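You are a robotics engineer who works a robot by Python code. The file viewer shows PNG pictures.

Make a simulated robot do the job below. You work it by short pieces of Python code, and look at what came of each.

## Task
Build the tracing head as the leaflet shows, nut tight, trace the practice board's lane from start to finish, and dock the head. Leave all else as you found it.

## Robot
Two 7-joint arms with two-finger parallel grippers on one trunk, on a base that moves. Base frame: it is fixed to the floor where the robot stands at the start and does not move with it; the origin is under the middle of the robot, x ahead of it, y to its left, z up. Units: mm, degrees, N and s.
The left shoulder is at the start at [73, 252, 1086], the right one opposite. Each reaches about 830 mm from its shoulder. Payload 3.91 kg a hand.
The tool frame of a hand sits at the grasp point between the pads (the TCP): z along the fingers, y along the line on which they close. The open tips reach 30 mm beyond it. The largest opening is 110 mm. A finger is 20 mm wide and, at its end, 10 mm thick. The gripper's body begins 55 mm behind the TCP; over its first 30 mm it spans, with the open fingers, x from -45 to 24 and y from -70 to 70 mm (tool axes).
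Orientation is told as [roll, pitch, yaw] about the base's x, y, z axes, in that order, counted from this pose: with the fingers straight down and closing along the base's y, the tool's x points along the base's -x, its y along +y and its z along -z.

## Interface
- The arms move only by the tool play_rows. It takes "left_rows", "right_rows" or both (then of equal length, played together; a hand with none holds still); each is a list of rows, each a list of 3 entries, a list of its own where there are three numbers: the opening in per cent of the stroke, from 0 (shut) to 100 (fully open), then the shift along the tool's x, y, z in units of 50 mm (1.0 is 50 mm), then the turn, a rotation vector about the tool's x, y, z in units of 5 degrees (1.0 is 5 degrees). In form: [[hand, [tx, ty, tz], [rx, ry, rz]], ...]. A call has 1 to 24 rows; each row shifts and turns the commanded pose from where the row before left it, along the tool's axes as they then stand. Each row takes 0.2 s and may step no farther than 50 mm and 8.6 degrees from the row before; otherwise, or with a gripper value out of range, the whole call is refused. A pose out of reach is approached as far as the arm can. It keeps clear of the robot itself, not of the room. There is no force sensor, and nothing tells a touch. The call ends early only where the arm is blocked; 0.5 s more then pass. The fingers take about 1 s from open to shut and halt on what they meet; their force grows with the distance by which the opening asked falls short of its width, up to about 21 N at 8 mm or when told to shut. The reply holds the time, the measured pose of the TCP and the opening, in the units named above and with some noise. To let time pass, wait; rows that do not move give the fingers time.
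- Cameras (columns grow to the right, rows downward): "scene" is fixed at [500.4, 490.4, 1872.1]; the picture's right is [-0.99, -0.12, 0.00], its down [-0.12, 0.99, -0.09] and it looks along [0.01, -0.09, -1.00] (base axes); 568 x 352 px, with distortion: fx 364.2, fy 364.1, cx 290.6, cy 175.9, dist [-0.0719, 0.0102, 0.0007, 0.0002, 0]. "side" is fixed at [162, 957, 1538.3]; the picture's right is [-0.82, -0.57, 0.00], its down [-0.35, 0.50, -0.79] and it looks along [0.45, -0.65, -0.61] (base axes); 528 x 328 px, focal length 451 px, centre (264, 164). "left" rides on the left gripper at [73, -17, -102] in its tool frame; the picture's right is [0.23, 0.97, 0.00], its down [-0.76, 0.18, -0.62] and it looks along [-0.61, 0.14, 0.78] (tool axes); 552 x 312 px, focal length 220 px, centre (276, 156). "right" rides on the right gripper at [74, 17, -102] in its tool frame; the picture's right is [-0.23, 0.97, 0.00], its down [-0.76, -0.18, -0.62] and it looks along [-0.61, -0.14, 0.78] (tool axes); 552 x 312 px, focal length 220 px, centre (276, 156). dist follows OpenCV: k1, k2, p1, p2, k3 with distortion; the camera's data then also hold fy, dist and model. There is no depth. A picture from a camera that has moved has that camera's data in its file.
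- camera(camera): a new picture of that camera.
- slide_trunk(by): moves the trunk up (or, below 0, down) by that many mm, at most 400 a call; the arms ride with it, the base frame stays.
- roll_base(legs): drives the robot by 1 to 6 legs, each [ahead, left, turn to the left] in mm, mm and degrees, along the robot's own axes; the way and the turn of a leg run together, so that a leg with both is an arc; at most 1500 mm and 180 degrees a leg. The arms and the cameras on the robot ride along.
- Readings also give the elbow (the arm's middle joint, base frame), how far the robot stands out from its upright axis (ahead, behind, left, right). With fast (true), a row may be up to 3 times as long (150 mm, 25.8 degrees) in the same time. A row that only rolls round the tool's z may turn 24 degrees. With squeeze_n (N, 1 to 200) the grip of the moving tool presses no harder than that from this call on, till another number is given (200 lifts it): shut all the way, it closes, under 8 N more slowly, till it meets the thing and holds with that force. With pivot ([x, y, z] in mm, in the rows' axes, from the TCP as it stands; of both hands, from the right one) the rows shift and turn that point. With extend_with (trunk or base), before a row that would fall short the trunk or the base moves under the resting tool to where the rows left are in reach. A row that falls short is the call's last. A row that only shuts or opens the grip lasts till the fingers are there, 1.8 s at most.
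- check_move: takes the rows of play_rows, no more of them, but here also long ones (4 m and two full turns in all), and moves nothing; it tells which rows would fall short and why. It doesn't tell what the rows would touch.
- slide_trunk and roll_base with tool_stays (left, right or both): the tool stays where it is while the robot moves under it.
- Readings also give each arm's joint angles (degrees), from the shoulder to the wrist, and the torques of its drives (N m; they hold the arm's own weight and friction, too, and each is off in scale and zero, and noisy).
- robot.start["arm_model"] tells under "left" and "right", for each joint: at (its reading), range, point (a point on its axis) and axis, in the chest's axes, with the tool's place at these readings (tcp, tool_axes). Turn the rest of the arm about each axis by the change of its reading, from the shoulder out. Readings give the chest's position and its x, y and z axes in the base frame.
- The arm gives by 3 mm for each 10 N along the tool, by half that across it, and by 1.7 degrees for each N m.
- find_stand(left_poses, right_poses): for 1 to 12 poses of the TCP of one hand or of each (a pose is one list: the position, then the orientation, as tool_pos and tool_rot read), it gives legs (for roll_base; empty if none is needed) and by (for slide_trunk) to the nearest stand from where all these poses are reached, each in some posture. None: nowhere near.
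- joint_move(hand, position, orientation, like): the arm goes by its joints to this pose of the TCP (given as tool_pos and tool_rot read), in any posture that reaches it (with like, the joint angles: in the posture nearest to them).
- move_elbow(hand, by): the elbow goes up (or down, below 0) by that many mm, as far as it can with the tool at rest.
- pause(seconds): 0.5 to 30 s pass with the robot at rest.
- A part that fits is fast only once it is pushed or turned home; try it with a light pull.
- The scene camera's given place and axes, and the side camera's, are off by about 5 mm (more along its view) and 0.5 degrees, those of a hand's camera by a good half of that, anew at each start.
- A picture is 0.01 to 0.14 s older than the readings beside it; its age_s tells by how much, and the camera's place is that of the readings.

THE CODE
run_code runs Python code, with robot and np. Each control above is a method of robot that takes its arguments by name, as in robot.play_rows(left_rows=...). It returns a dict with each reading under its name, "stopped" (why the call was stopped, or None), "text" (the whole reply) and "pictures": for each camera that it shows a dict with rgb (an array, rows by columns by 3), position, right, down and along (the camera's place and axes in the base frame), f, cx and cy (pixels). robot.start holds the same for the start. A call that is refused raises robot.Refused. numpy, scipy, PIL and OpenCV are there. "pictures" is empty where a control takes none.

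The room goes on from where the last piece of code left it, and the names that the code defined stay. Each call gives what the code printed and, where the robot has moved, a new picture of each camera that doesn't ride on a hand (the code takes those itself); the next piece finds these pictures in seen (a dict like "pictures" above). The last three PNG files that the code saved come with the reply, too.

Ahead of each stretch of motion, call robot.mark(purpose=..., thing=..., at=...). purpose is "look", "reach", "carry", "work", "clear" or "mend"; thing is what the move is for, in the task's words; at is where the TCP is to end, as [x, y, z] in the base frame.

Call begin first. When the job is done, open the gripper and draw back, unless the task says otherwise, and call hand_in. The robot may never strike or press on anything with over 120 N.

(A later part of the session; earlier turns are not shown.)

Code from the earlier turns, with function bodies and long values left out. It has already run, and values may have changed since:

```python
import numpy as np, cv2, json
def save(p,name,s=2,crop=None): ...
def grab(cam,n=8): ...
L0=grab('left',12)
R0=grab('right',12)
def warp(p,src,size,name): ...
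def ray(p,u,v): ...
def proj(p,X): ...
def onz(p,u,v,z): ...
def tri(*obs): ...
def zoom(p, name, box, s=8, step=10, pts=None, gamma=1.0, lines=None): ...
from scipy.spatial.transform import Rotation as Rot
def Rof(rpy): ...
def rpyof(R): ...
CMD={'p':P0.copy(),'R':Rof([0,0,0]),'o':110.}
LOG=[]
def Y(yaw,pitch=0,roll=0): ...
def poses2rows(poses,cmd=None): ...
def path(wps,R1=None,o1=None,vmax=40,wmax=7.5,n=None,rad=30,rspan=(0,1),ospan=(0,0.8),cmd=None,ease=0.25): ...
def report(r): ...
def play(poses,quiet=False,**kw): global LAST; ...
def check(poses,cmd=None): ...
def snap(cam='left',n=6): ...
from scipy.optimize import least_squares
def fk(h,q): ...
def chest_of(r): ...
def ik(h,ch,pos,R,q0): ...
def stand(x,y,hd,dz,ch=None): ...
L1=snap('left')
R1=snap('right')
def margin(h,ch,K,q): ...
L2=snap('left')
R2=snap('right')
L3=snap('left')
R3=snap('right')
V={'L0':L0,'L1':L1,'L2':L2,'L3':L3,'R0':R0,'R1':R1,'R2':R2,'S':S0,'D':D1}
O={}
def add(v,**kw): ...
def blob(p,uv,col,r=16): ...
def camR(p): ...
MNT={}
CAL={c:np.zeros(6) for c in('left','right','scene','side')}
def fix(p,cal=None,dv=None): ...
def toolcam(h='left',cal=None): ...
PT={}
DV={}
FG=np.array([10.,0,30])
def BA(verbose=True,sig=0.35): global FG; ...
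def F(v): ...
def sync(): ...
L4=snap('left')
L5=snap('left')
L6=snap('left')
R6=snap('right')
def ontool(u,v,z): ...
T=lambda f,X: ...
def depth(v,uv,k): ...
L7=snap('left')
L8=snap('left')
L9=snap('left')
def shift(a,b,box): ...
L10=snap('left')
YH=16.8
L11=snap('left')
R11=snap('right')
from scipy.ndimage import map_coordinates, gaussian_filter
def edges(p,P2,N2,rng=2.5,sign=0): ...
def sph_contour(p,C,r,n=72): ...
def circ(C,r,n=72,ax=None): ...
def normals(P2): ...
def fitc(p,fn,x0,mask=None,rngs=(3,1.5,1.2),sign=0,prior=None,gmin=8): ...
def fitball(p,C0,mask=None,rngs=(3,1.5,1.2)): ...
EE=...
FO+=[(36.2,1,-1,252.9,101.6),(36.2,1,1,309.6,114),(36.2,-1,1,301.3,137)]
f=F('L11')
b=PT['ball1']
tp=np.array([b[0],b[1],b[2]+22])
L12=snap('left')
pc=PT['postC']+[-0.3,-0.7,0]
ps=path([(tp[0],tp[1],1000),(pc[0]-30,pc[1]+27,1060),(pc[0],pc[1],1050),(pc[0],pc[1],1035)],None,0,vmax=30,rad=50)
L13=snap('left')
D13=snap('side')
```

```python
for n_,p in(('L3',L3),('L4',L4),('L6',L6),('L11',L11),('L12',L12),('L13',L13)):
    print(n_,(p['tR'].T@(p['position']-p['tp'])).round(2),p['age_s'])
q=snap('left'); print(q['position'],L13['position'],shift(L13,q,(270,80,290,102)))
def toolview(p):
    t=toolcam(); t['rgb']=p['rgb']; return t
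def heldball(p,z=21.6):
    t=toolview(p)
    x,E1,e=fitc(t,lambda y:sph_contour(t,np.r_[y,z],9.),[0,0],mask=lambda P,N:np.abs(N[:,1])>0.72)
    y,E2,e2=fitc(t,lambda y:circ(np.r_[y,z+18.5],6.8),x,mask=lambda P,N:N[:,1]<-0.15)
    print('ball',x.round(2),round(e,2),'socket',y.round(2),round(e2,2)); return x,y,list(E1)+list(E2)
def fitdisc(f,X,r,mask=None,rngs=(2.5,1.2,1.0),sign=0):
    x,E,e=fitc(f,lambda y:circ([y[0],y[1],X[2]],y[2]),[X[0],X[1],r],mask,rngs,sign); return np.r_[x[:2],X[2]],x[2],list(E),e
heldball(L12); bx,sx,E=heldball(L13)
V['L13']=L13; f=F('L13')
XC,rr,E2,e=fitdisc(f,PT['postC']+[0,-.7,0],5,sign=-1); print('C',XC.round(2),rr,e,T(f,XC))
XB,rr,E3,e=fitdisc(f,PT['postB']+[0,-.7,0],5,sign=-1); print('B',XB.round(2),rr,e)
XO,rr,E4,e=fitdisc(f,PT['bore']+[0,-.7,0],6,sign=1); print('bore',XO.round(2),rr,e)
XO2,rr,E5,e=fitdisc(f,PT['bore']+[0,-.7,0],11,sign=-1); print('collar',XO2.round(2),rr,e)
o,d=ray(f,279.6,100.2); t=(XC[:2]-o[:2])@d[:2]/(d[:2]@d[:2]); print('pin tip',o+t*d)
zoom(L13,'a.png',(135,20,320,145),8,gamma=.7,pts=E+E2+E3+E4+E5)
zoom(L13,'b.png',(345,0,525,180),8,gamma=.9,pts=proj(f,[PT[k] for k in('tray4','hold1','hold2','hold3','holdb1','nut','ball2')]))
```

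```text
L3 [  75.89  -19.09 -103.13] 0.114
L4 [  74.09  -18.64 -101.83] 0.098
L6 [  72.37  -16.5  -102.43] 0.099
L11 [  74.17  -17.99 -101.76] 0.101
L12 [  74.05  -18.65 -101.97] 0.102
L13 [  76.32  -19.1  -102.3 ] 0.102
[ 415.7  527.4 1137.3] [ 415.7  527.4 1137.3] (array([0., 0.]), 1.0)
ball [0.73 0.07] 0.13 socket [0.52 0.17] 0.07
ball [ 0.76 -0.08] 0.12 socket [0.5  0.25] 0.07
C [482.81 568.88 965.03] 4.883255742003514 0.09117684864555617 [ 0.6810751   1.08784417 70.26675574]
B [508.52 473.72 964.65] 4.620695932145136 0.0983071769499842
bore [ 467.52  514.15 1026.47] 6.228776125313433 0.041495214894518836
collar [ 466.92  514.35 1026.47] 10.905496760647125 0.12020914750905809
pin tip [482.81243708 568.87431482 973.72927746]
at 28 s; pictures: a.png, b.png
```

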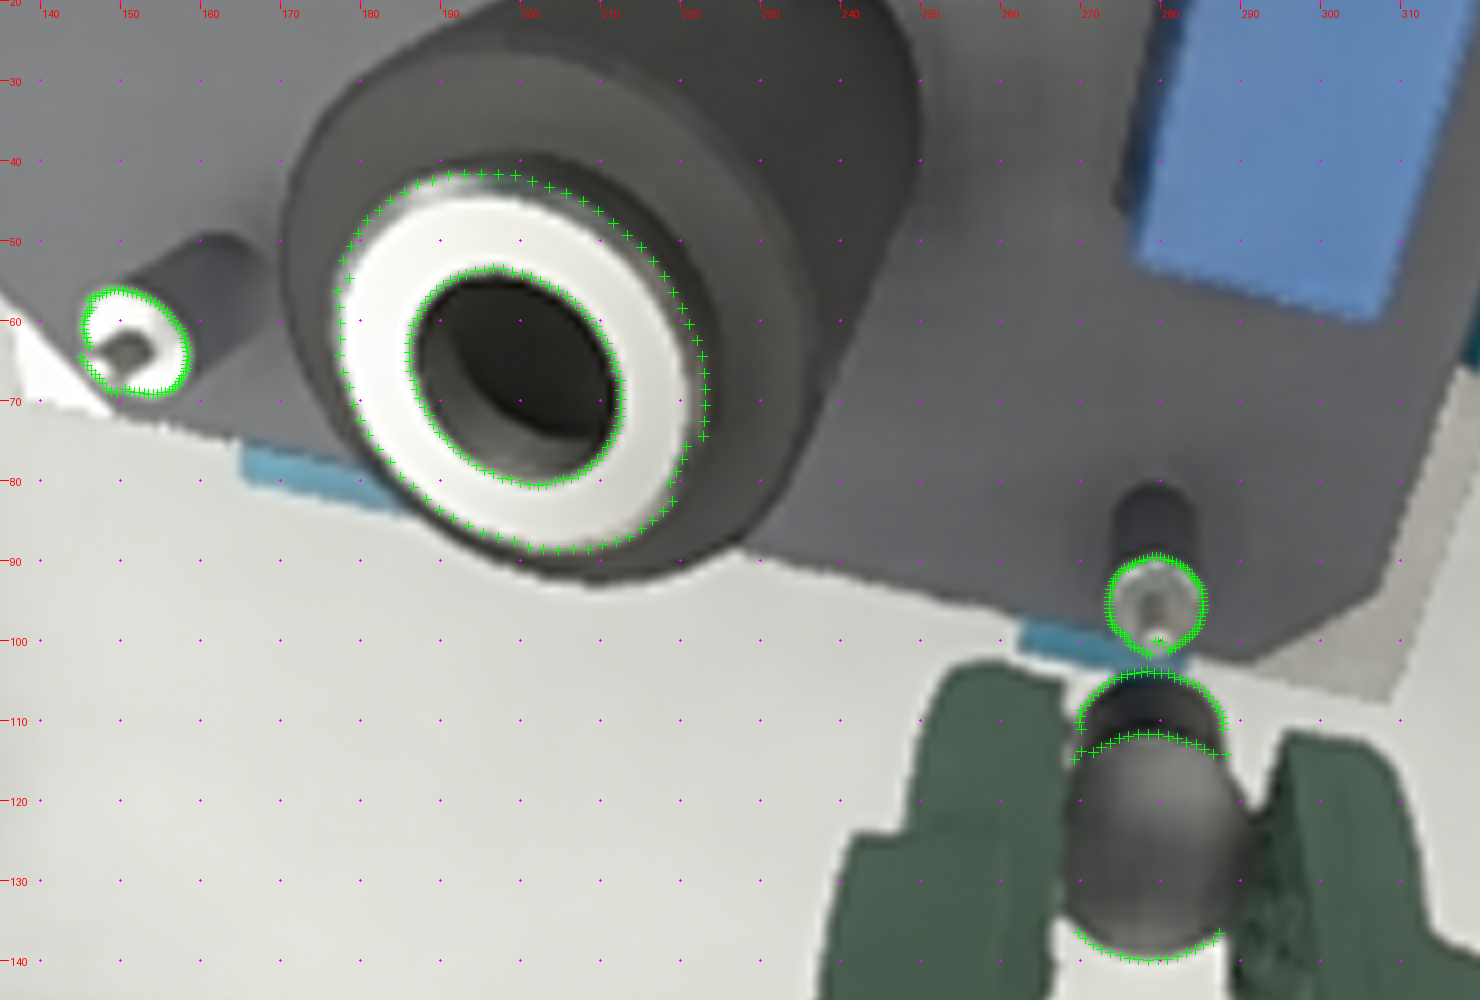

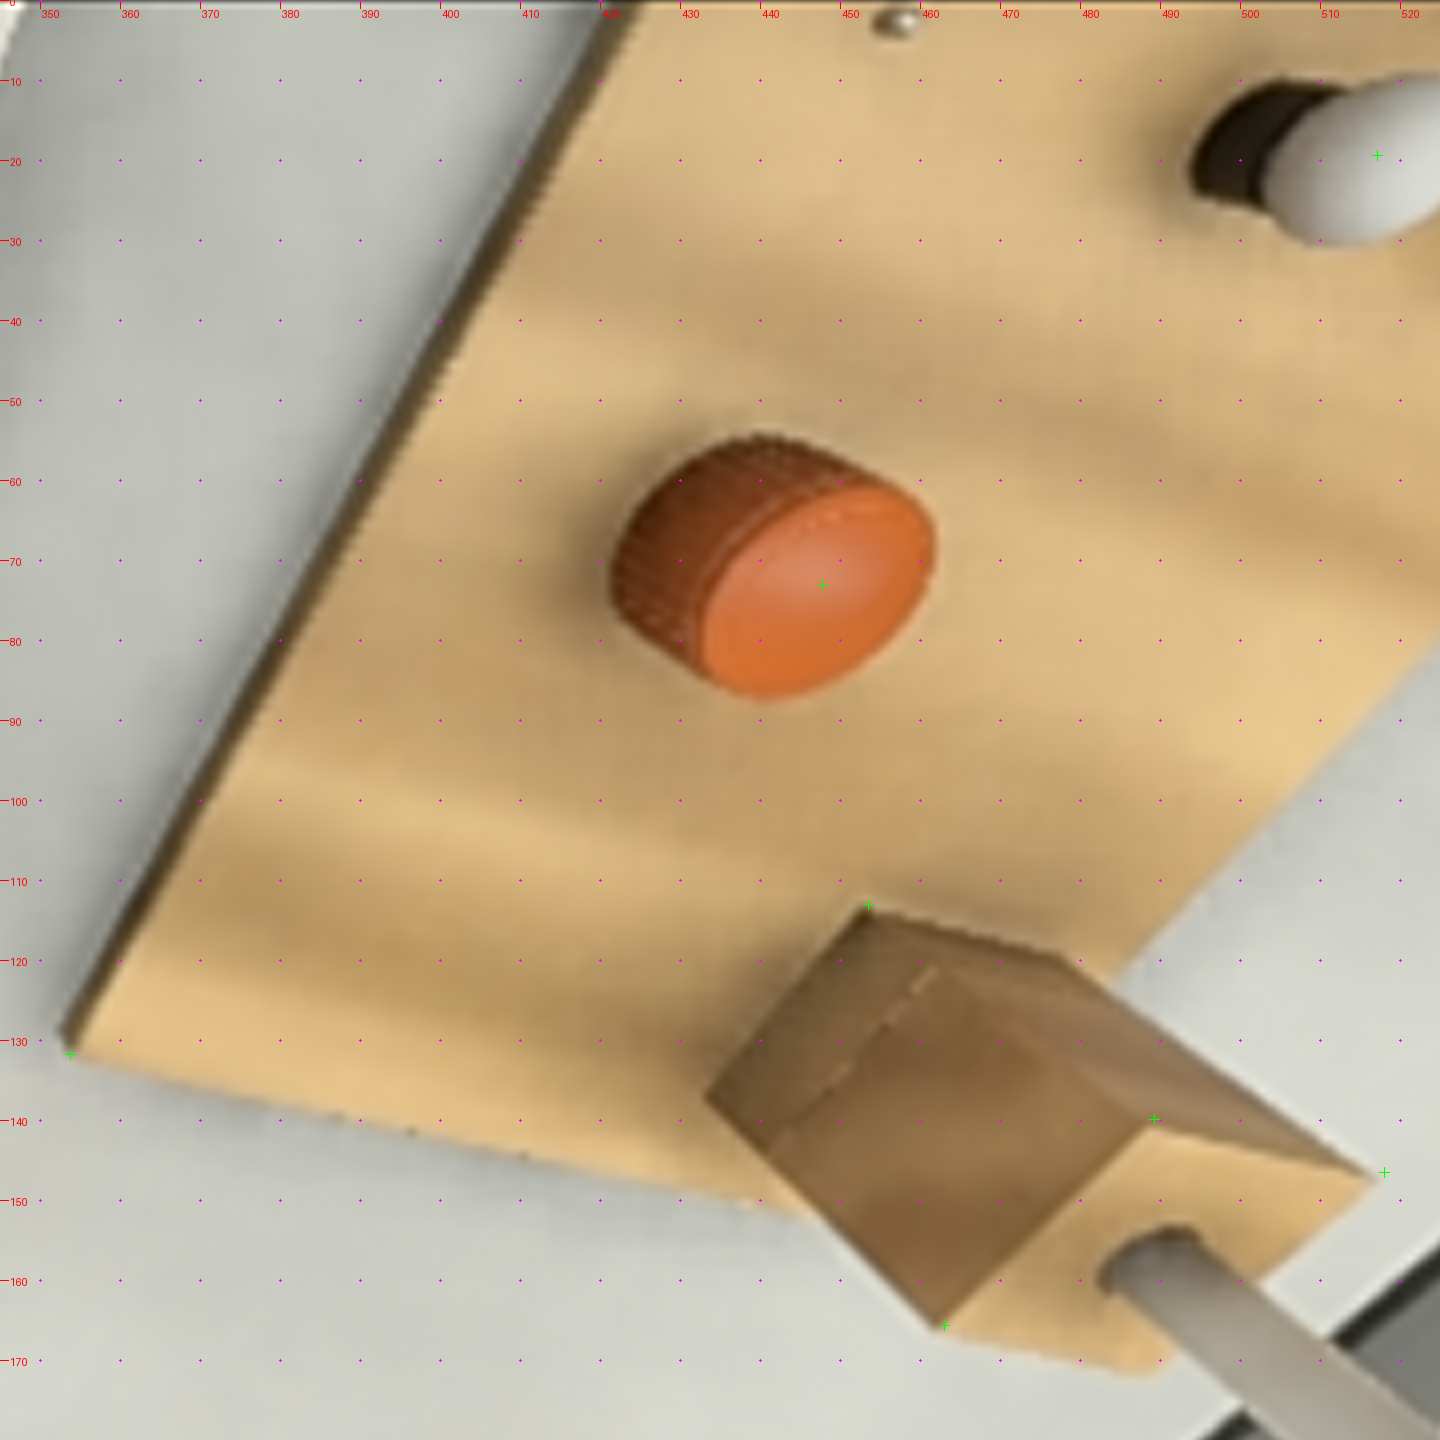

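```python
np.set_printoptions(suppress=True,linewidth=170)
for n_,p in(('L0',L0),('L1',L1),('L2',L2),('L3',L3),('L4',L4),('L5',L5),('L6',L6),('L7',L7),('L8',L8),('L9',L9),('L10',L10),('L11',L11),('L12',L12),('L13',L13)):
    tR=camR(p)@MNT['left'][1].T; tpc=p['position']-tR@np.array([73,-17,-102.])
    print(n_,'cam-read',(tpc-p['tp']).round(2),'cam-cmd',(tpc-p['cp']).round(2),'read-cmd',(p['tp']-p['cp']).round(2),'rot cam-read',np.degrees(Rot.from_matrix(tR@p['tR'].T).as_rotvec()).round(2),'cam-cmd',np.degrees(Rot.from_matrix(tR@p['cR'].T).as_rotvec()).round(2))
for n_,p in(('R0',R0),('R1',R1),('R2',R2),('R3',R3),('R6',R6),('R11',R11)):
    print(n_,(p['tR'].T@(p['position']-p['tp'])).round(2),p['position'],p['tp'])
r=robot.camera(camera='left'); print({k:v for k,v in r.items() if k!='pictures'})
print([ (l[1]['time'],l[1]['robot x, y, heading'],l[1]['chest position']) for l in LOG])
```

```text
L0 cam-read [-0.64 -0.93 -0.45] cam-cmd [-0.64 -0.93 -0.45] read-cmd [0. 0. 0.] rot cam-read [0.09 0.02 0.07] cam-cmd [ 0.09 -0.18  0.17]
L1 cam-read [-4.11 -3.55 -1.18] cam-cmd [-4.11 -3.55 -1.18] read-cmd [0. 0. 0.] rot cam-read [-0.    0.09  0.02] cam-cmd [-0.   -0.01  0.12]
L2 cam-read [-1.42 -1.3   1.15] cam-cmd [-1.42 -1.3   1.15] read-cmd [0. 0. 0.] rot cam-read [-0.14 -0.02 -0.02] cam-cmd [-0.02 -0.21 -0.02]
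L3 cam-read [-1.49 -3.04  1.28] cam-cmd [-1.39 -0.24  0.68] read-cmd [ 0.1  2.8 -0.6] rot cam-read [ 0.1  -0.07 -0.07] cam-cmd [ 0.14 -0.16 -0.07]
L4 cam-read [ 0.22 -2.2  -0.06] cam-cmd [ 0.42 -5.6   0.94] read-cmd [ 0.2 -3.4  1. ] rot cam-read [-0.09 -0.2  -0.09] cam-cmd [ 0.22 -0.15  0.02]
L5 cam-read [-1.79 -2.83 -0.37] cam-cmd [-1.79 -2.63  0.13] read-cmd [0.  0.2 0.5] rot cam-read [-0.04 -0.11 -0.09] cam-cmd [ 0.1  -0.15  0.01]
L6 cam-read [ 0.56 -0.7   0.55] cam-cmd [ 0.21 -0.72 -0.25] read-cmd [-0.35 -0.01 -0.8 ] rot cam-read [-0.12  0.03 -0.05] cam-cmd [-0.09 -0.07  0.05]
L7 cam-read [-1.33 -0.96 -1.13] cam-cmd [-1.69 -1.55  1.67] read-cmd [-0.36 -0.59  2.8 ] rot cam-read [ 0.03 -0.05 -0.05] cam-cmd [ 0.25 -0.08 -0.05]
L8 cam-read [ 0.   -0.01  0.2 ] cam-cmd [ 0.25 -0.5   4.  ] read-cmd [ 0.24 -0.49  3.8 ] rot cam-read [-0.04  0.01  0.17] cam-cmd [ 0.27 -0.32 -0.03]
L9 cam-read [-0.04 -0.02  0.16] cam-cmd [ 0.2  -0.4   7.76] read-cmd [ 0.24 -0.39  7.6 ] rot cam-read [-0.05 -0.01  0.05] cam-cmd [ 0.16 -0.36 -0.05]
L10 cam-read [-0.66 -0.49  0.45] cam-cmd [-0.42 -0.27 -1.55] read-cmd [ 0.24  0.21 -2.  ] rot cam-read [0.06 0.1  0.13] cam-cmd [ 0.15 -0.19  0.03]
L11 cam-read [-0.74 -1.23 -0.16] cam-cmd [-1.05 -0.5   1.66] read-cmd [-0.31  0.74  1.82] rot cam-read [ 0.07 -0.03 -0.06] cam-cmd [ 0.26  0.03 -0.06]
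L12 cam-read [-0.17 -2.01  0.14] cam-cmd [-0.15 -2.34 -0.27] read-cmd [ 0.02 -0.33 -0.41] rot cam-read [-0.03 -0.18 -0.06] cam-cmd [ 0.16 -0.12 -0.06]
L13 cam-read [-2.69 -2.91  0.23] cam-cmd [-0.66 -3.56  0.53] read-cmd [ 2.03 -0.65  0.3 ] rot cam-read [-0.04  0.02  0.12] cam-cmd [ 0.11 -0.14  0.02]
R0 [  72.9   17.4 -101.5] [ 292.7   31.8 1278. ] [ 365.6   14.4 1176.5]
R1 [  73.2   15.6 -101.2] [ 293.9   31.2 1377.6] [ 367.1   15.6 1276.4]
R2 [  73.16   18.02 -100.03] [ 337.4  294.  1377.9] [ 412.3  284.4 1278. ]
R3 [ 73.16  18.02 -99.93] [ 337.3  293.7 1377.9] [ 412.2  284.1 1278.1]
R6 [ 73.16  18.02 -99.93] [ 337.1  293.8 1378. ] [ 412.   284.2 1278.2]
R11 [  72.26   17.92 -100.73] [ 337.3  293.7 1378. ] [ 411.3  284.1 1277.4]
{'stopped': None, 'text': 'taken', 'taken': ''}
[(7.2, [51.2, 225.9, 6.5], [79.0, 231.7, 1199.0]), (8.4, [51.2, 225.9, 6.5], [79.1, 231.7, 1198.9]), (9.2, [51.2, 225.9, 6.5], [79.0, 231.6, 1199.0]), (14.4, [51.2, 225.9, 6.5], [78.9, 231.8, 1199.0]), (15.7, [51.2, 225.9, 6.5], [78.7, 231.6, 1199.0]), (16.8, [51.3, 225.9, 6.5], [78.8, 231.7, 1199.0]), (17.4, [51.2, 225.9, 6.6], [76.6, 230.6, 1200.8]), (18.3, [51.3, 225.9, 6.5], [79.8, 232.1, 1200.5]), (19.7, [51.2, 225.9, 6.5], [79.1, 231.2, 1199.5]), (23.8, [51.2, 225.9, 6.5], [81.0, 232.5, 1197.1]), (24.9, [51.2, 225.9, 6.5], [80.9, 232.5, 1197.1]), (27.9, [51.2, 225.9, 6.5], [81.0, 232.3, 1197.0])]
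at 28 s; pictures: none, as the robot has not moved
```

```python
V['L5']=L5; add('L5',holdb3=(291.3,162.3),holdb1=(249.3,148.3))
add('L13',tray4=(354.2,131.7),hold1=(489,140.6),hold2=(461.7,166.3),hold3=(517.3,147.4),holdb1=(453.1,113.3),holdb3=(477.2,119.4),nut=(447.2,74),dk3=(308.8,107.9))
for n_,p in(('L5',L5),('L12',L12),('L13',L13)):
    V[n_]=p
    for k in('ball2','ball3'):
        uv=proj(fix(p),PT[k])[0]
        if 15<uv[0]<530 and 15<uv[1]<170:
            C,rr,uv,E,e=fitball(fix(p),PT[k],rngs=(3,1.5,1.0)); print(n_,k,C.round(1),round(rr,2),np.round(uv,1),round(e,2))
            if abs(rr-9)<.4: O[(n_,k)]=uv
MNT0=dict(MNT)
MNT['left']=(np.array([73,-17,-102.]),MNT['left'][1]); MNT['right']=(np.array([74,17,-102.]),MNT['right'][1])
USECAM=[1.0]
def fix(p,cal=None,dv=None):
    c=p['cam']; cal=CAL[c] if cal is None else cal; q=dict(p)
    dR=Rot.from_rotvec(np.radians(cal[3:6])).as_matrix()
    if c in MNT:
        t,Rm=MNT[c]; Rc=camR(p); tR=Rc@Rm.T; tp=USECAM[0]*(p['position']-tR@t)+(1-USECAM[0])*p['tp']
        if dv is not None: tp=tp+dv[:3]; tR=Rot.from_rotvec(np.radians(dv[3:])).as_matrix()@tR
        q['position']=tp+tR@(t+cal[:3]); Rc=tR@dR@Rm; q['tp']=tp; q['tR']=tR
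    else:
        q['position']=p['position']+cal[:3]; Rc=dR@camR(p)
    q['right'],q['down'],q['along']=Rc.T; return q
for u in(0.,1.):
    USECAM[0]=u; BA(verbose=False); print('USECAM',u,CAL['left'].round(2),FG.round(2))
    print(np.array([DV[v] for v in DV]).round(2), sum(np.sum((DV[v]/[.3,.3,.3,.06,.06,.06])**2) for v in DV))
print(list(DV))
```

```text
L5 ball3 [314.7 798.1 888.1] 8.87 [354.7  42.1] 0.17
L12 ball2 [329.2 744.4 887.9] 8.96 [356.8 142.2] 0.1
L12 ball3 [313.5 796.6 888.1] 8.94 [427.3 156.8] 0.11
L13 ball2 [330.3 745.6 887.9] 9.03 [516.3  20.2] 0.12
resid D dk2 [-0.3 -1. ]
USECAM 0.0 [-1.78 -1.25  0.98  0.12  0.02 -0.15] [ 9.51  1.   29.92]
[[ 0.29 -0.06  0.38 -0.   -0.08 -0.06]
 [-0.29 -0.75 -0.37 -0.11  0.2  -0.01]
 [ 0.36  0.26 -0.09  0.08 -0.07  0.04]
 [-0.09 -0.61 -0.15 -0.01  0.01 -0.02]
 [ 0.09  0.09  0.15  0.05 -0.05 -0.  ]
 [-0.15 -0.13 -0.13 -0.06  0.08  0.  ]
 [ 0.06  0.05 -0.01  0.01 -0.01 -0.01]
 [ 0.04 -0.03  0.13 -0.01 -0.   -0.  ]
 [ 0.36  0.1   0.25  0.01 -0.02 -0.02]
 [ 0.05  0.18 -0.31 -0.01  0.    0.01]
 [-0.35 -0.06 -0.07 -0.01  0.01  0.05]
 [-0.67  0.11 -0.09  0.    0.01  0.01]
 [ 0.09  0.35  0.39  0.02  0.   -0.01]] 58.24587888712999
resid D dk2 [-0.4 -0.8]
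USECAM 1.0 [-1.99 -1.33  2.6   0.06 -0.27 -0.13] [ 9.41  0.6  29.68]
[[-0.27 -0.86  0.48 -0.01  0.02 -0.02]
 [ 0.46  0.03  0.02  0.02 -0.01  0.01]
 [-0.01 -0.13 -0.98 -0.01  0.01  0.04]
 [ 0.2  -0.11 -0.63  0.01  0.01 -0.  ]
 [ 0.07  0.01  0.1   0.02 -0.04 -0.01]
 [-0.16  0.02 -0.08  0.    0.07  0.02]
 [ 0.1  -0.04 -0.01 -0.01 -0.02 -0.02]
 [-0.82 -0.05  0.33 -0.02 -0.    0.  ]
 [-0.39  0.13  0.01  0.01  0.01 -0.02]
 [ 0.14 -0.31 -0.4  -0.03 -0.    0.01]
 [ 0.43  0.11  0.06  0.02 -0.05 -0.03]
 [ 0.26  0.71  0.19  0.02 -0.01  0.01]
 [-0.28  0.39  0.24  0.02  0.01  0.01]] 61.71921953314398
['L0', 'L1', 'L2', 'L3', 'R0', 'R1', 'R2', 'L4', 'L6', 'L11', 'L13', 'L5', 'L12']
at 28 s; pictures: none, as the robot has not moved
```

```python
L4['cp']=np.array([377.8,794.1,920.6])
import inspect
SIGV={}
def BA(verbose=True,sig=0.35,defsig=(.7,.7,.7,.07,.07,.07)):
    global FG
    names=sorted({k for v,k in O if sum(1 for v2,k2 in O if k2==k)>1}); hv=[v for v in V if V[v]['cam'] in MNT]; cams=list(CAL)
    x0=np.r_[np.concatenate([CAL[c] for c in cams]),FG,np.concatenate([DV.get(v,np.zeros(6)) for v in hv]),np.concatenate([PT[k] if k in PT else tri(*[(fix(V[v]),*uv) for (v,k2),uv in O.items() if k2==k])[0] for k in names])]
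    byv={v:[(names.index(k),uv) for (v2,k),uv in O.items() if v2==v and k in names] for v in V}
    def un(x):
        return {c:x[6*i:6*i+6] for i,c in enumerate(cams)},x[24:27],{v:x[27+6*i:33+6*i] for i,v in enumerate(hv)},x[27+6*len(hv):].reshape(-1,3)
    def f(x):
        cal,fg,dv,P=un(x); r=[]
        for v,l in byv.items():
            if l: r.append(((proj(fix(V[v],cal[V[v]['cam']],dv.get(v)),P[[i for i,_ in l]])-np.array([uv for _,uv in l]))/sig).ravel())
        tc=toolcam('left',cal['left'])
        r.append(((proj(tc,[(sx*fg[0],sy*(o/2+fg[1]),fg[2]) for o,sx,sy,u,v in FO])-np.array([q[3:] for q in FO]))/0.6).ravel())
        r.append((fg-[10,0,30])/[.7,.7,1.0])
        for c in cams: r.append(cal[c]/(np.array([3,3,3,.3,.3,.3]) if c in MNT else np.array([6,6,8,.5,.5,.5])))
        for v in hv: r.append(dv[v]/np.array(SIGV.get(v,defsig)))
        return np.concatenate(r)
    s=least_squares(f,x0,loss='soft_l1',f_scale=1.5,x_scale='jac',max_nfev=25)
    cal,fg,dv,P=un(s.x); CAL.update(cal); DV.update(dv); FG=fg; PT.update({k:P[i] for i,k in enumerate(names)})
    sd=np.sqrt(np.diag(np.linalg.inv(s.jac.T@s.jac))); sc,sf,sv,sP=un(sd)
    print('left',cal['left'].round(2),'+-',sc['left'].round(2),'finger',fg.round(2),'rms',np.sqrt(np.mean(s.fun**2)).round(2))
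    if verbose:
        for i,k in enumerate(names): print(k,P[i].round(1),sP[i].round(1))
    for (v,k),uv in O.items():
        if k in names:
            e=proj(F(v),PT[k])[0]-uv
            if np.abs(e).max()>0.8: print('resid',v,k,e.round(1))
USECAM[0]=0.5; BA(False,defsig=(1.,1,1,.07,.07,.07))
for v in V:
    p=V[v]
    if p['cam']=='left':
        f=F(v); tpc=p['position']-camR(p)@MNT['left'][1].T@np.array([73,-17,-102.])
        print(v,'true-cmd',(f['tp']-p['cp']).round(2),'true-read',(f['tp']-p['tp']).round(2),'true-cam',(f['tp']-tpc).round(2),'rot-cmd',np.degrees(Rot.from_matrix(f['tR']@p['cR'].T).as_rotvec()).round(2))
```

```text
left [-2.02 -1.43  1.71  0.05 -0.07 -0.18] +- [0.54 0.33 1.13 0.1  0.13 0.1 ] finger [ 9.46  0.8  29.76] rms 0.52
resid D dk2 [-0.3 -0.9]
L0 true-cmd [-0.22 -1.26  0.38] true-read [-0.22 -1.26  0.38] true-cam [ 0.42 -0.34  0.83] rot-cmd [ 0.09 -0.21  0.12]
L1 true-cmd [-1.87 -2.61 -0.84] true-read [-1.87 -2.61 -0.84] true-cam [2.24 0.94 0.34] rot-cmd [-0.02  0.04  0.12]
L2 true-cmd [-0.1  -0.56 -0.49] true-read [-0.1  -0.56 -0.49] true-cam [ 1.32  0.74 -1.63] rot-cmd [-0.01 -0.22  0.03]
L3 true-cmd [-0.59  0.84 -0.34] true-read [-0.69 -1.96  0.26] true-cam [ 0.8   1.09 -1.02] rot-cmd [ 0.15 -0.16 -0.08]
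L4 true-cmd [-0.18 -1.83  0.98] true-read [-0.48 -1.23  0.58] true-cam [-0.7   0.97  0.64] rot-cmd [ 0.21 -0.15  0.02]
L6 true-cmd [-0.07  0.08 -0.17] true-read [0.28 0.1  0.63] true-cam [-0.28  0.8   0.07] rot-cmd [-0.09 -0.07  0.03]
L11 true-cmd [-0.64  0.29  1.19] true-read [-0.33 -0.45 -0.64] true-cam [ 0.42  0.79 -0.47] rot-cmd [ 0.26  0.04 -0.05]
L13 true-cmd [ 0.84 -1.86  0.33] true-read [-1.19 -1.2   0.03] true-cam [ 1.5   1.71 -0.21] rot-cmd [ 0.11 -0.17  0.04]
L5 true-cmd [-1.26 -0.73  0.52] true-read [-1.26 -0.93  0.02] true-cam [0.53 1.9  0.38] rot-cmd [ 0.1  -0.16  0.03]
L12 true-cmd [-0.27 -0.77  0.17] true-read [-0.29 -0.44  0.58] true-cam [-0.11  1.57  0.44] rot-cmd [ 0.17 -0.12 -0.06]
at 28 s; pictures: none, as the robot has not moved
```

```python
ZP=np.mean([PT[k][2] for k in('pk1','pk2','pk3','pk4')]); print('plate',ZP,{k:PT[k].round(1) for k in('bore','postA','postB','postC')})
HM={'bore':(PT['bore'].copy(),6.2,1,None),'postB':(PT['postB'].copy(),4.8,-1,None),'postC':(PT['postC'].copy(),4.8,-1,None),'postA':(PT['postA'].copy(),4.8,-1,None)}
def nearside(f,X):
    a=proj(f,[X,X+[0,0,-5]]); d=a[1]-a[0]; d/=np.linalg.norm(d); return lambda P,N:(N@d)>0.1
def measure(f,names,model=None,dt=np.zeros(3),rngs=(3,1.5,1.0)):
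    out={};EE=[]
    for k in names:
        if k.startswith('foot'):
            X=(model[k] if model and k in model else np.r_[(model or {n:HM[n][0] for n in HM})['post'+k[-1]][:2],ZP])+dt
            x,E,e=fitc(f,lambda y:circ([y[0],y[1],X[2]],5.0),X[:2],nearside(f,X),rngs,1,gmin=3); C=np.r_[x,X[2]]; rr=5
        else:
            X=(model[k] if model and k in model else HM[k][0])+dt
            C,rr,E,e=fitdisc(f,X,HM[k][1],rngs=rngs,sign=HM[k][2])
        out[k]=C; EE+=list(E); print(' ',k,C.round(2),round(rr,2),round(e,2))
    return out,EE
def relocate(f,model,names):
    dt=np.zeros(3)
    for it in range(2):
        m,EE=measure(f,names,model,dt); uv=proj(f,[m[k] for k in names])
        s=least_squares(lambda d:np.r_[((proj(f,[model[k]+d for k in names])-uv)/0.2).ravel(),d/1.5],dt); dt=s.x
    print('dt',dt.round(2),'res px',(s.fun[:-3]*0.2).round(2)); return dt,EE
f=F('L13'); M1,E=measure(f,['bore','postB','postC'],dt=np.array([0,-.7,0])); m,E2=measure(f,['footC','footB'],M1); M1.update(m)
zb=f['tp'][2]*0+ (F('L12')['tp'][2]-PT['ball1'][2]); print('ball z in tool',zb)
bx,sx,_=heldball(L13,zb); pin=T(f,M1['postC']); print('pin in tool',pin.round(2))
err=f['tR']@np.r_[pin[:2]-sx,0]; print('err base',err.round(2),'cmd',CMD['p'],'true',f['tp'].round(2))
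tg=CMD['p']+err; zhome=CMD['p'][2]-(pin[2]-zb-18.5); print('home z',zhome)
r=play(path([(tg[0],tg[1],zhome+12)],n=4))
L14=snap('left'); f=fix(L14); dt,E=relocate(f,M1,['bore','postB','footC','footB']); bx,sx,E2=heldball(L14,zb)
pin=T(f,M1['postC']+dt); print('pin in tool',pin.round(2),'err',(pin[:2]-sx).round(2),'gap',pin[2]-zb-18.5)
zoom(L14,'a.png',(115,20,320,145),7,gamma=.7,pts=E+E2)
```

```text
plate 942.030426534598 {'bore': array([ 466.8,  513.7, 1025.4]), 'postA': array([456.9, 454.9, 947.6]), 'postB': array([507.5, 473.4, 963.8]), 'postC': array([482.5, 568.5, 964. ])}
  bore [ 467.    513.04 1025.36] 6.26 0.0
  postB [508.09 472.71 963.77] 4.63 0.12
  postC [482.33 568.03 964.02] 4.9 0.09
  footC [482.6  568.27 942.03] 5 0.08
  footB [508.31 473.04 942.03] 5 0.11
ball z in tool 23.367174190303103
ball [-0.37  0.23] 0.08 socket [-0.52  0.45] 0.06
pin in tool [-0.07  1.23 71.31]
err base [-0.66  0.61 -0.  ] cmd [ 481.57062692  568.55020353 1035.        ] true [ 482.41  566.7  1035.33]
home z 1005.5528941471157
t 29.1 stop None pos [ 480.9  568.7 1016.9] rot [0.0, -0.2, 16.7] open 16.6
  meas-cmd [-0.01 -0.46 -0.65] [ 0.06 -0.19 -0.1 ] q [-27.7, 135.9, 37.0, 109.4, 112.4, -62.4, 56.5] tq [15.11, 4.44, 7.73, -1.34, -0.05, 0.05, -0.03]
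  bore [ 465.78  513.19 1025.36] 6.18 0.03
  postB [506.76 472.99 963.77] 4.63 0.12
  footC [481.71 567.92 942.03] 5 0.07
  footB [506.32 473.94 942.03] 5 0.1
  bore [ 466.57  512.92 1023.87] 6.28 0.01
  postB [507.63 472.44 962.29] 4.67 0.12
  footC [482.21 568.2  940.54] 5 0.07
  footB [506.9  473.55 940.54] 5 0.14
dt [-0.54 -0.07 -1.58] res px [ 0.25 -0.24  0.39  0.01  0.09 -0.19 -0.98  0.6 ]
ball [-0.34  0.24] 0.07 socket [-0.55  0.36] 0.11
pin in tool [-1.06 -0.64 53.81] err [-0.51 -1.  ] gap 11.940427840621005
at 29 s; pictures: scene, side, a.png
```

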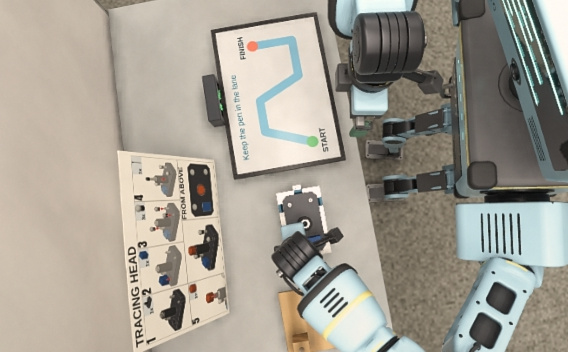

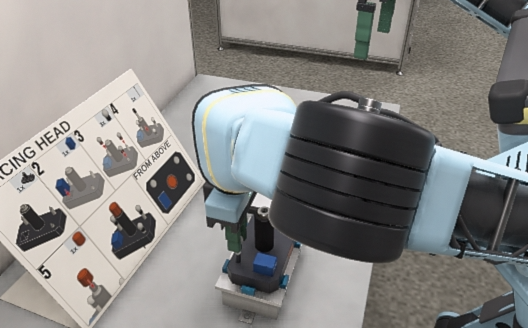

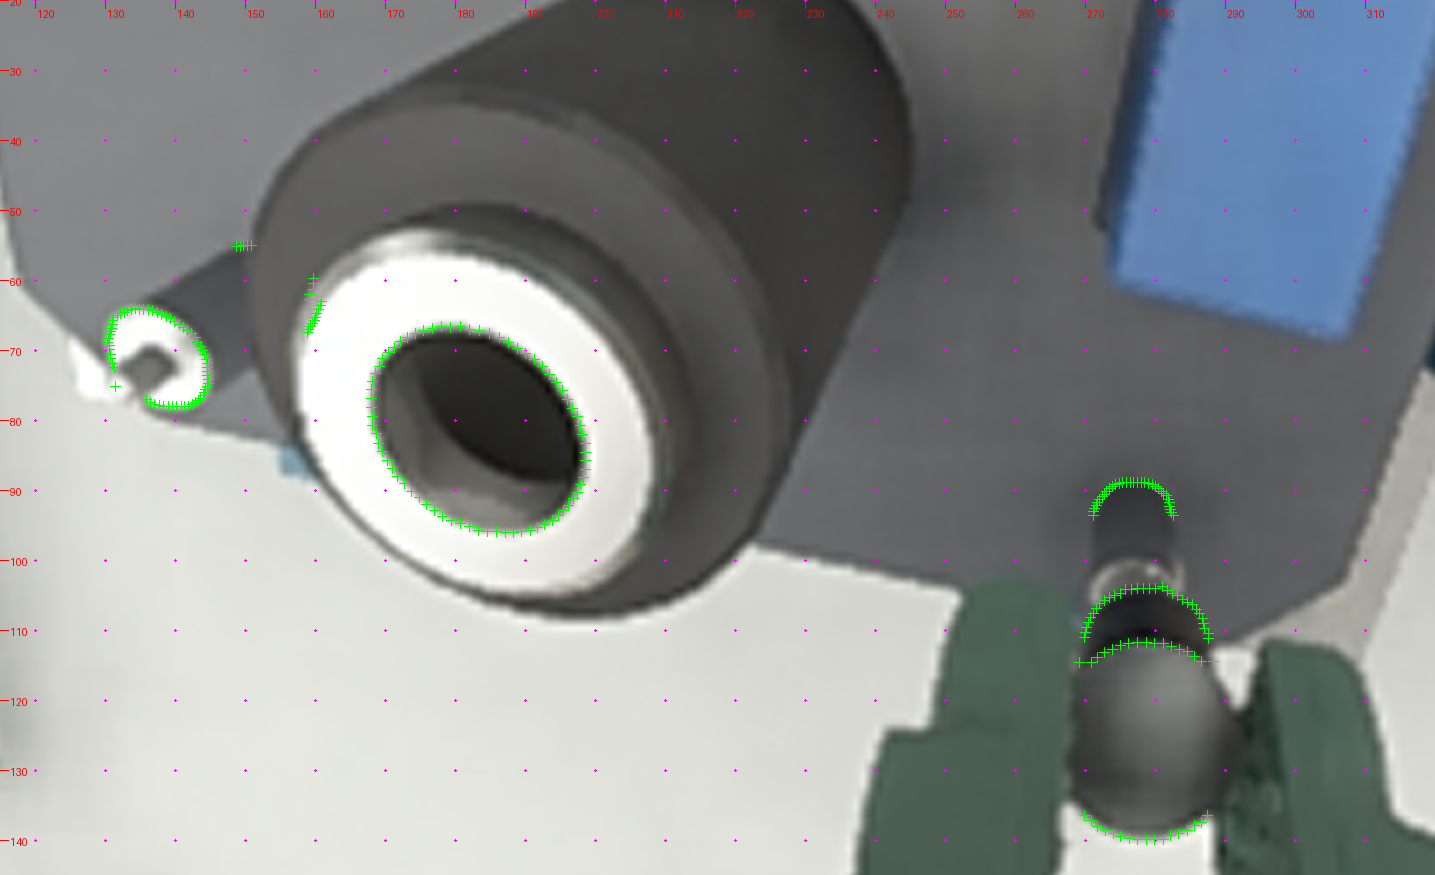

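```python
err=f['tR']@np.r_[pin[:2]-sx,0]; tg=CMD['p']+0.9*err; zhome=CMD['p'][2]-(pin[2]-zb-18.5); print(tg,zhome)
robot.mark(purpose='work',thing='marker ball 1',at=[tg[0],tg[1],zhome])
r=play([(np.r_[tg[:2],zhome+h],Y(YH),0) for h in(11.3,10,7.5,5,3.5)])
L15=snap('left'); f=fix(L15); dt,E=relocate(f,M1,['bore','postB','footC']); bx,sx,E2=heldball(L15,zb)
pin=T(f,M1['postC']+dt); print('pin in tool',pin.round(2),'err',(pin[:2]-sx).round(2),'gap',pin[2]-zb-18.5)
zoom(L15,'a.png',(245,80,315,150),14,step=5,gamma=.55)
```

```text
[ 481.61070854  568.43143733 1017.55390539] 1005.6124663064946
t 30.4 stop None pos [ 481.7  568.4 1009.9] rot [0.1, -0.3, 16.7] open 16.6
  meas-cmd [ 0.09 -0.03  0.79] [ 0.18 -0.26 -0.1 ] q [-28.5, 136.1, 36.6, 109.5, 111.6, -61.4, 57.0] tq [15.32, 3.37, 7.14, -0.44, 0.19, -0.09, -0.04]
  bore [ 466.62  513.06 1025.36] 6.32 0.02
  postB [507.82 472.67 963.77] 4.6 0.15
  footC [482.26 568.38 942.03] 5 0.01
  bore [ 466.51  513.09 1025.55] 6.3 0.01
  postB [507.71 472.74 963.96] 4.6 0.13
  footC [482.18 568.35 942.22] 5 0.01
dt [-0.46  0.05  0.2 ] res px [-0.03  0.07  0.05 -0.08  0.   -0.05]
ball [-0.33  0.26] 0.08 socket [-0.57  0.43] 0.06
pin in tool [-0.39  0.1  45.98] err [ 0.18 -0.34] gap 4.1177176183852
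at 30 s; pictures: scene, side, a.png
```

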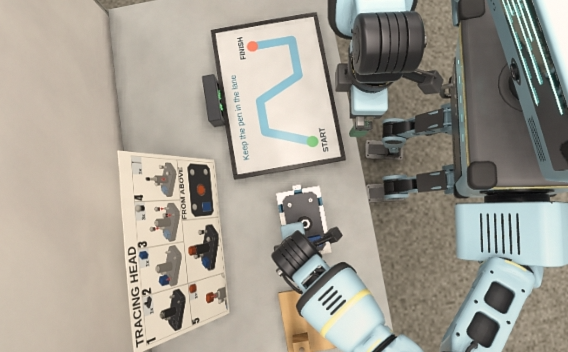

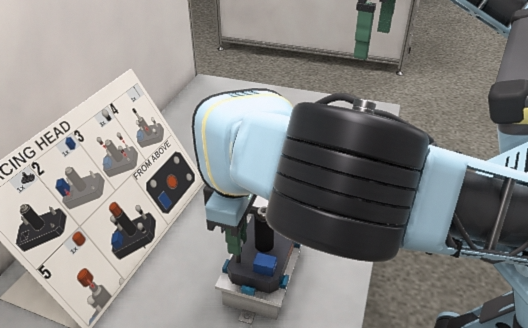

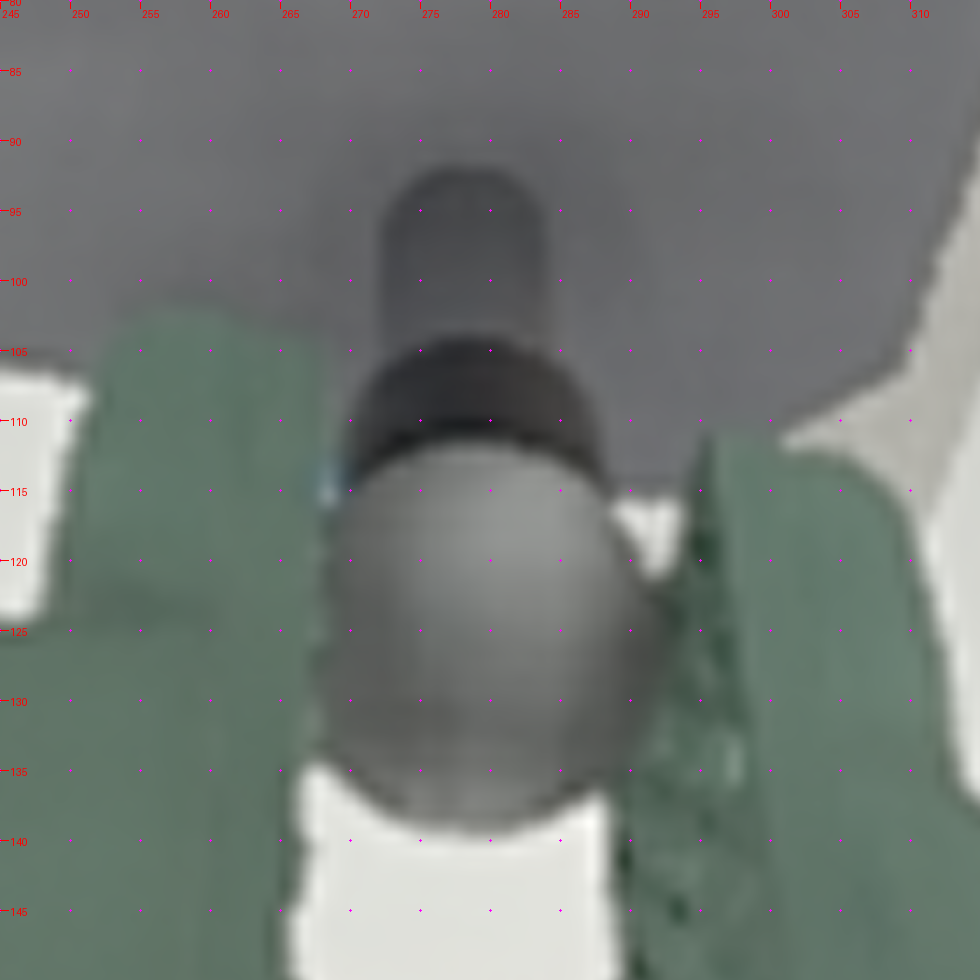

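```python
def status(tag,post,names,model,zb,gamma=.55):
    p=snap('left'); f=fix(p); dt,E=relocate(f,model,names); bx,sx,E2=heldball(p,zb)
    pin=T(f,model[post]+dt); print(tag,'pin in tool',pin.round(2),'err',(pin[:2]-sx).round(2),'gap',round(pin[2]-zb-18.5,2))
    return p,f,dt,pin,sx,E+E2
r=play([(np.r_[tg[:2],zhome+h],Y(YH),0) for h in(1,-1.5,-4,-6)])
L16,f,dt,pin,sx,E=status('pressed','postC',['bore','postB','footC'],M1,zb)
zoom(L16,'a.png',(245,80,315,150),14,step=5,gamma=.55)
```

```text
t 31.3 stop None pos [ 481.6  569.8 1006.3] rot [0.1, -0.4, 16.8] open 16.6
  meas-cmd [-0.01  1.37  6.69] [ 0.21 -0.35  0.  ] q [-29.2, 136.4, 36.6, 109.1, 111.4, -60.9, 56.9] tq [9.19, 4.43, 4.45, 0.41, 0.15, 0.68, -0.04]
  bore [ 466.53  513.55 1025.36] 6.32 0.02
  postB [507.64 473.25 963.77] 4.51 0.15
  footC [482.09 568.81 942.03] 5 0.06
  bore [ 466.52  513.55 1025.37] 6.32 0.06
  postB [507.63 473.25 963.78] 4.51 0.15
  footC [482.06 568.8  942.04] 5 0.07
dt [-0.48  0.52  0.01] res px [ 0.03  0.   -0.03 -0.05 -0.04  0.05]
ball [-0.38  0.29] 0.07 socket [-0.52  0.35] 0.05
pressed pin in tool [ 0.07  0.15 42.05] err [ 0.59 -0.2 ] gap 0.19
at 31 s; pictures: scene, side, a.png
```

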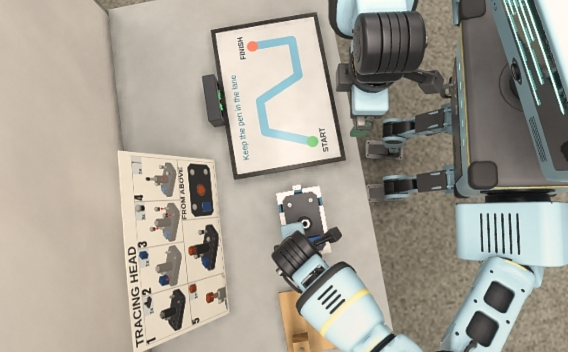

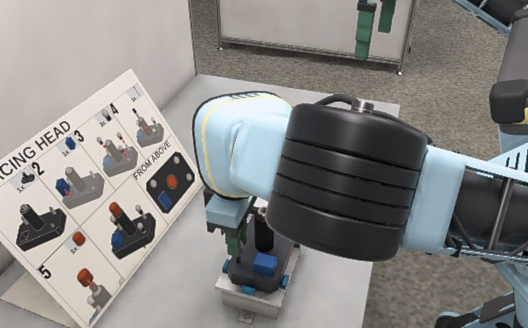

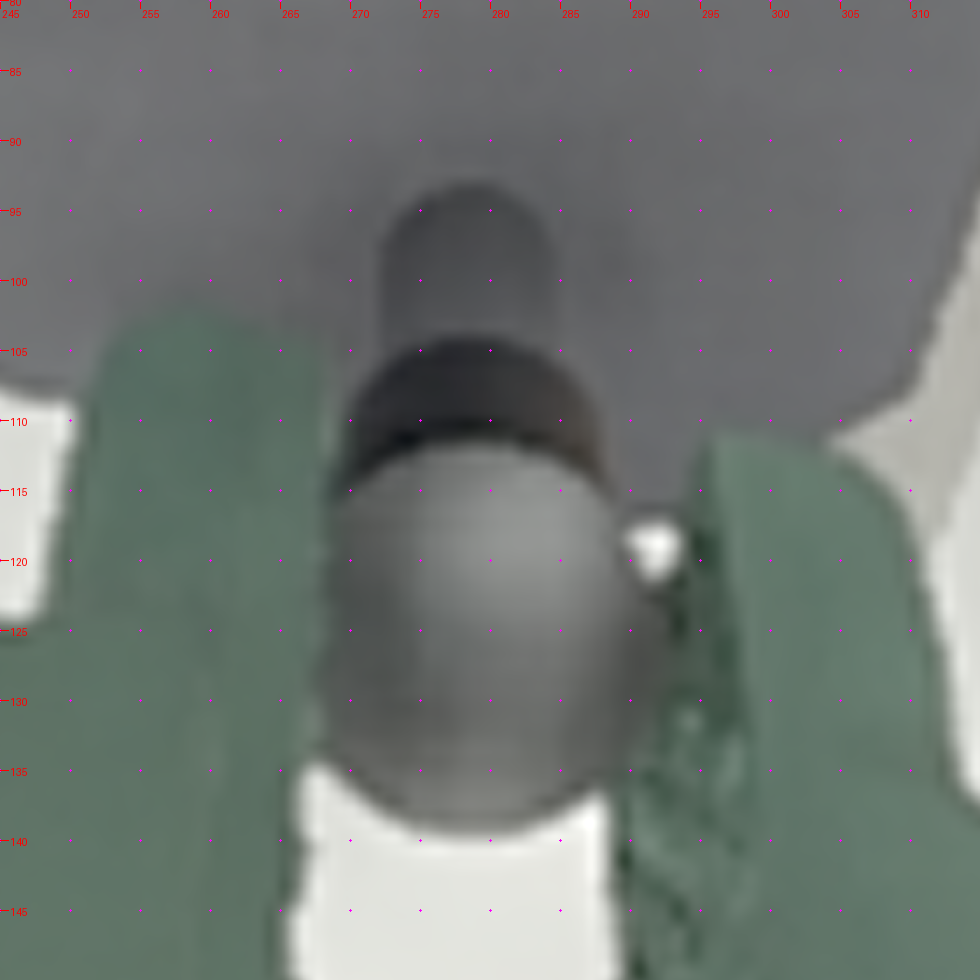

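```python
r=play([(np.r_[tg[:2],zhome+h],Y(YH),0) for h in(-2,1,2.6)])
L17,f,dt,pin,sx,E=status('pulled','postC',['bore','postB','footC'],M1,zb)
zoom(L17,'a.png',(115,20,340,145),6,gamma=.7)
print('dock guide',shift(L16,L17,(322,45,345,80)),'battery',shift(L16,L17,(272,50,312,75)))
```

```text
t 32.3 stop None pos [ 482.9  568.4 1007. ] rot [0.2, -0.1, 16.8] open 16.6
  meas-cmd [ 1.29 -0.03 -1.21] [ 0.22 -0.04  0.  ] q [-28.8, 136.5, 36.6, 109.3, 111.6, -61.2, 57.1] tq [16.9, 4.36, 8.72, -1.17, 0.23, 0.21, -0.03]
  bore [ 468.4   512.6  1025.36] 6.36 0.1
  postB [509.54 472.59 963.77] 4.56 0.16
  footC [483.98 568.8  942.03] 5 0.01
  bore [ 467.85  512.78 1026.29] 6.29 0.12
  postB [508.97 472.95 964.71] 4.53 0.13
  footC [483.65 568.59 942.96] 5 0.01
dt [ 0.88 -0.07  0.94] res px [ 0.47  0.32 -0.53 -0.23 -0.31 -0.4 ]
ball [-0.38  0.24] 0.06 socket [-0.62  0.24] 0.05
pulled pin in tool [ 0.02 -0.09 42.33] err [ 0.64 -0.33] gap 0.46
dock guide (array([-0.35,  0.2 ]), 0.992) battery (array([-0.12, -0.02]), 0.995)
at 32 s; pictures: scene, side, a.png
```

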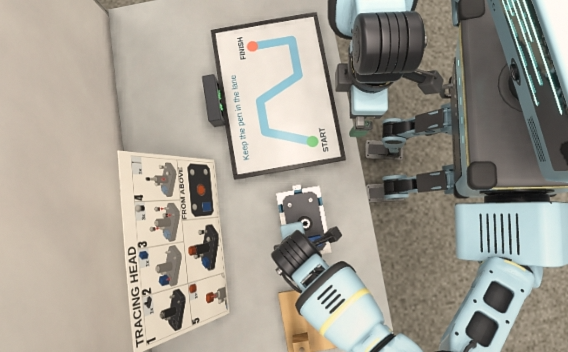

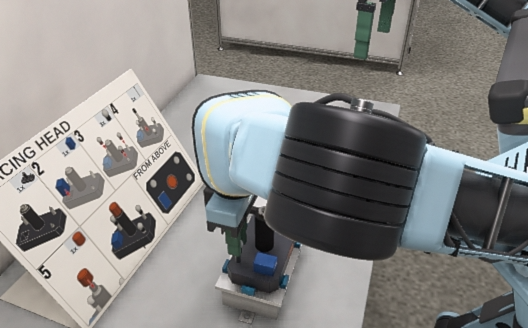

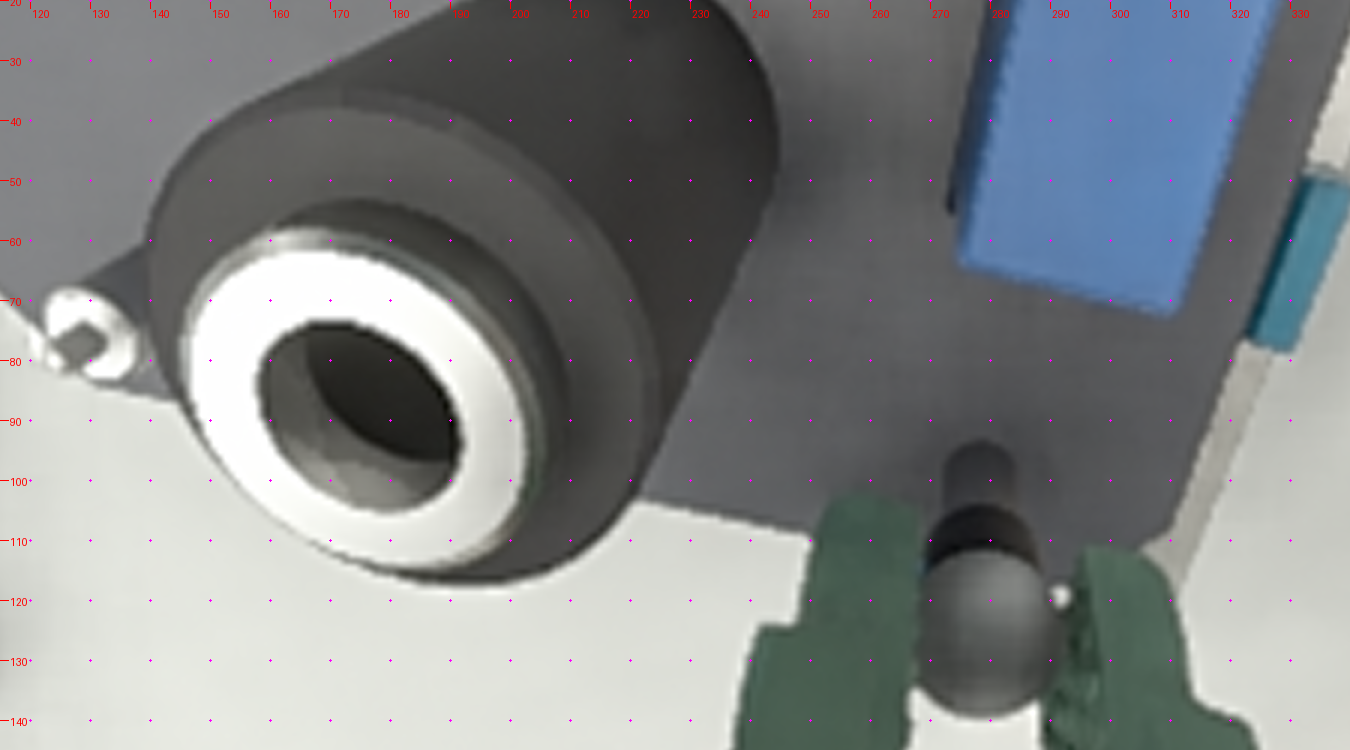

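```python
def release_and_go(xy,z,thing,nxt,b,zup=1045,mid=None):
    robot.mark(purpose='clear',thing=thing,at=[xy[0],xy[1],z+30])
    ps=[(np.r_[xy,z],Y(YH),27),(np.r_[xy,z],Y(YH),27)]
    play(ps,quiet=True)
    ps=path([np.r_[xy,zup]]+(mid or [])+[(b[0],b[1],1010),(b[0],b[1],b[2]+22.5)],None,36,vmax=32,rad=35,ospan=(0.3,0.7),ease=0.2)
    robot.mark(purpose='reach',thing=nxt,at=[b[0],b[1],b[2]+22.5])
    return play(ps)
r=release_and_go(tg[:2],zhome+0.7,'marker ball 1','marker ball 2',PT['ball2'],zup=1065)
L18=snap('left'); f=fix(L18); V['L18']=L18
EE=[]
for k in('ball2','ball3'):
    C,rr,uv,E,e=fitball(f,PT[k]); print(k,C.round(2),round(rr,2),e,T(f,C).round(2)); O[('L18',k)]=uv; EE+=list(E)
zoom(L18,'a.png',(160,20,430,180),5.5,pts=EE,gamma=.8)
D18=snap('side'); R18=snap('right'); zoom(R18,'c.png',(330,0,460,95),9,gamma=0.7); zoom(D18,'b.png',(205,195,320,300),9,gamma=0.7)
```

```text
t 36.4 stop None pos [329.7 746.3 909.5] rot [0.1, 0.0, 16.9] open 35.9
  meas-cmd [ 0.1   1.52 -0.08] [0.1  0.03 0.1 ] q [-0.5, 70.9, 17.2, 118.6, 71.9, -94.0, 32.0] tq [6.17, 12.14, 8.57, 3.41, -0.07, 0.04, -0.11]
ball2 [330.58 745.24 887.08] 9.0 0.07832471104053162 [-1.6  -0.25 22.58]
ball3 [314.63 798.06 887.31] 9.07 0.07519667734809213 [-1.67 54.92 22.3 ]
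at 36 s; pictures: scene, side, a.png, c.png, b.png
```

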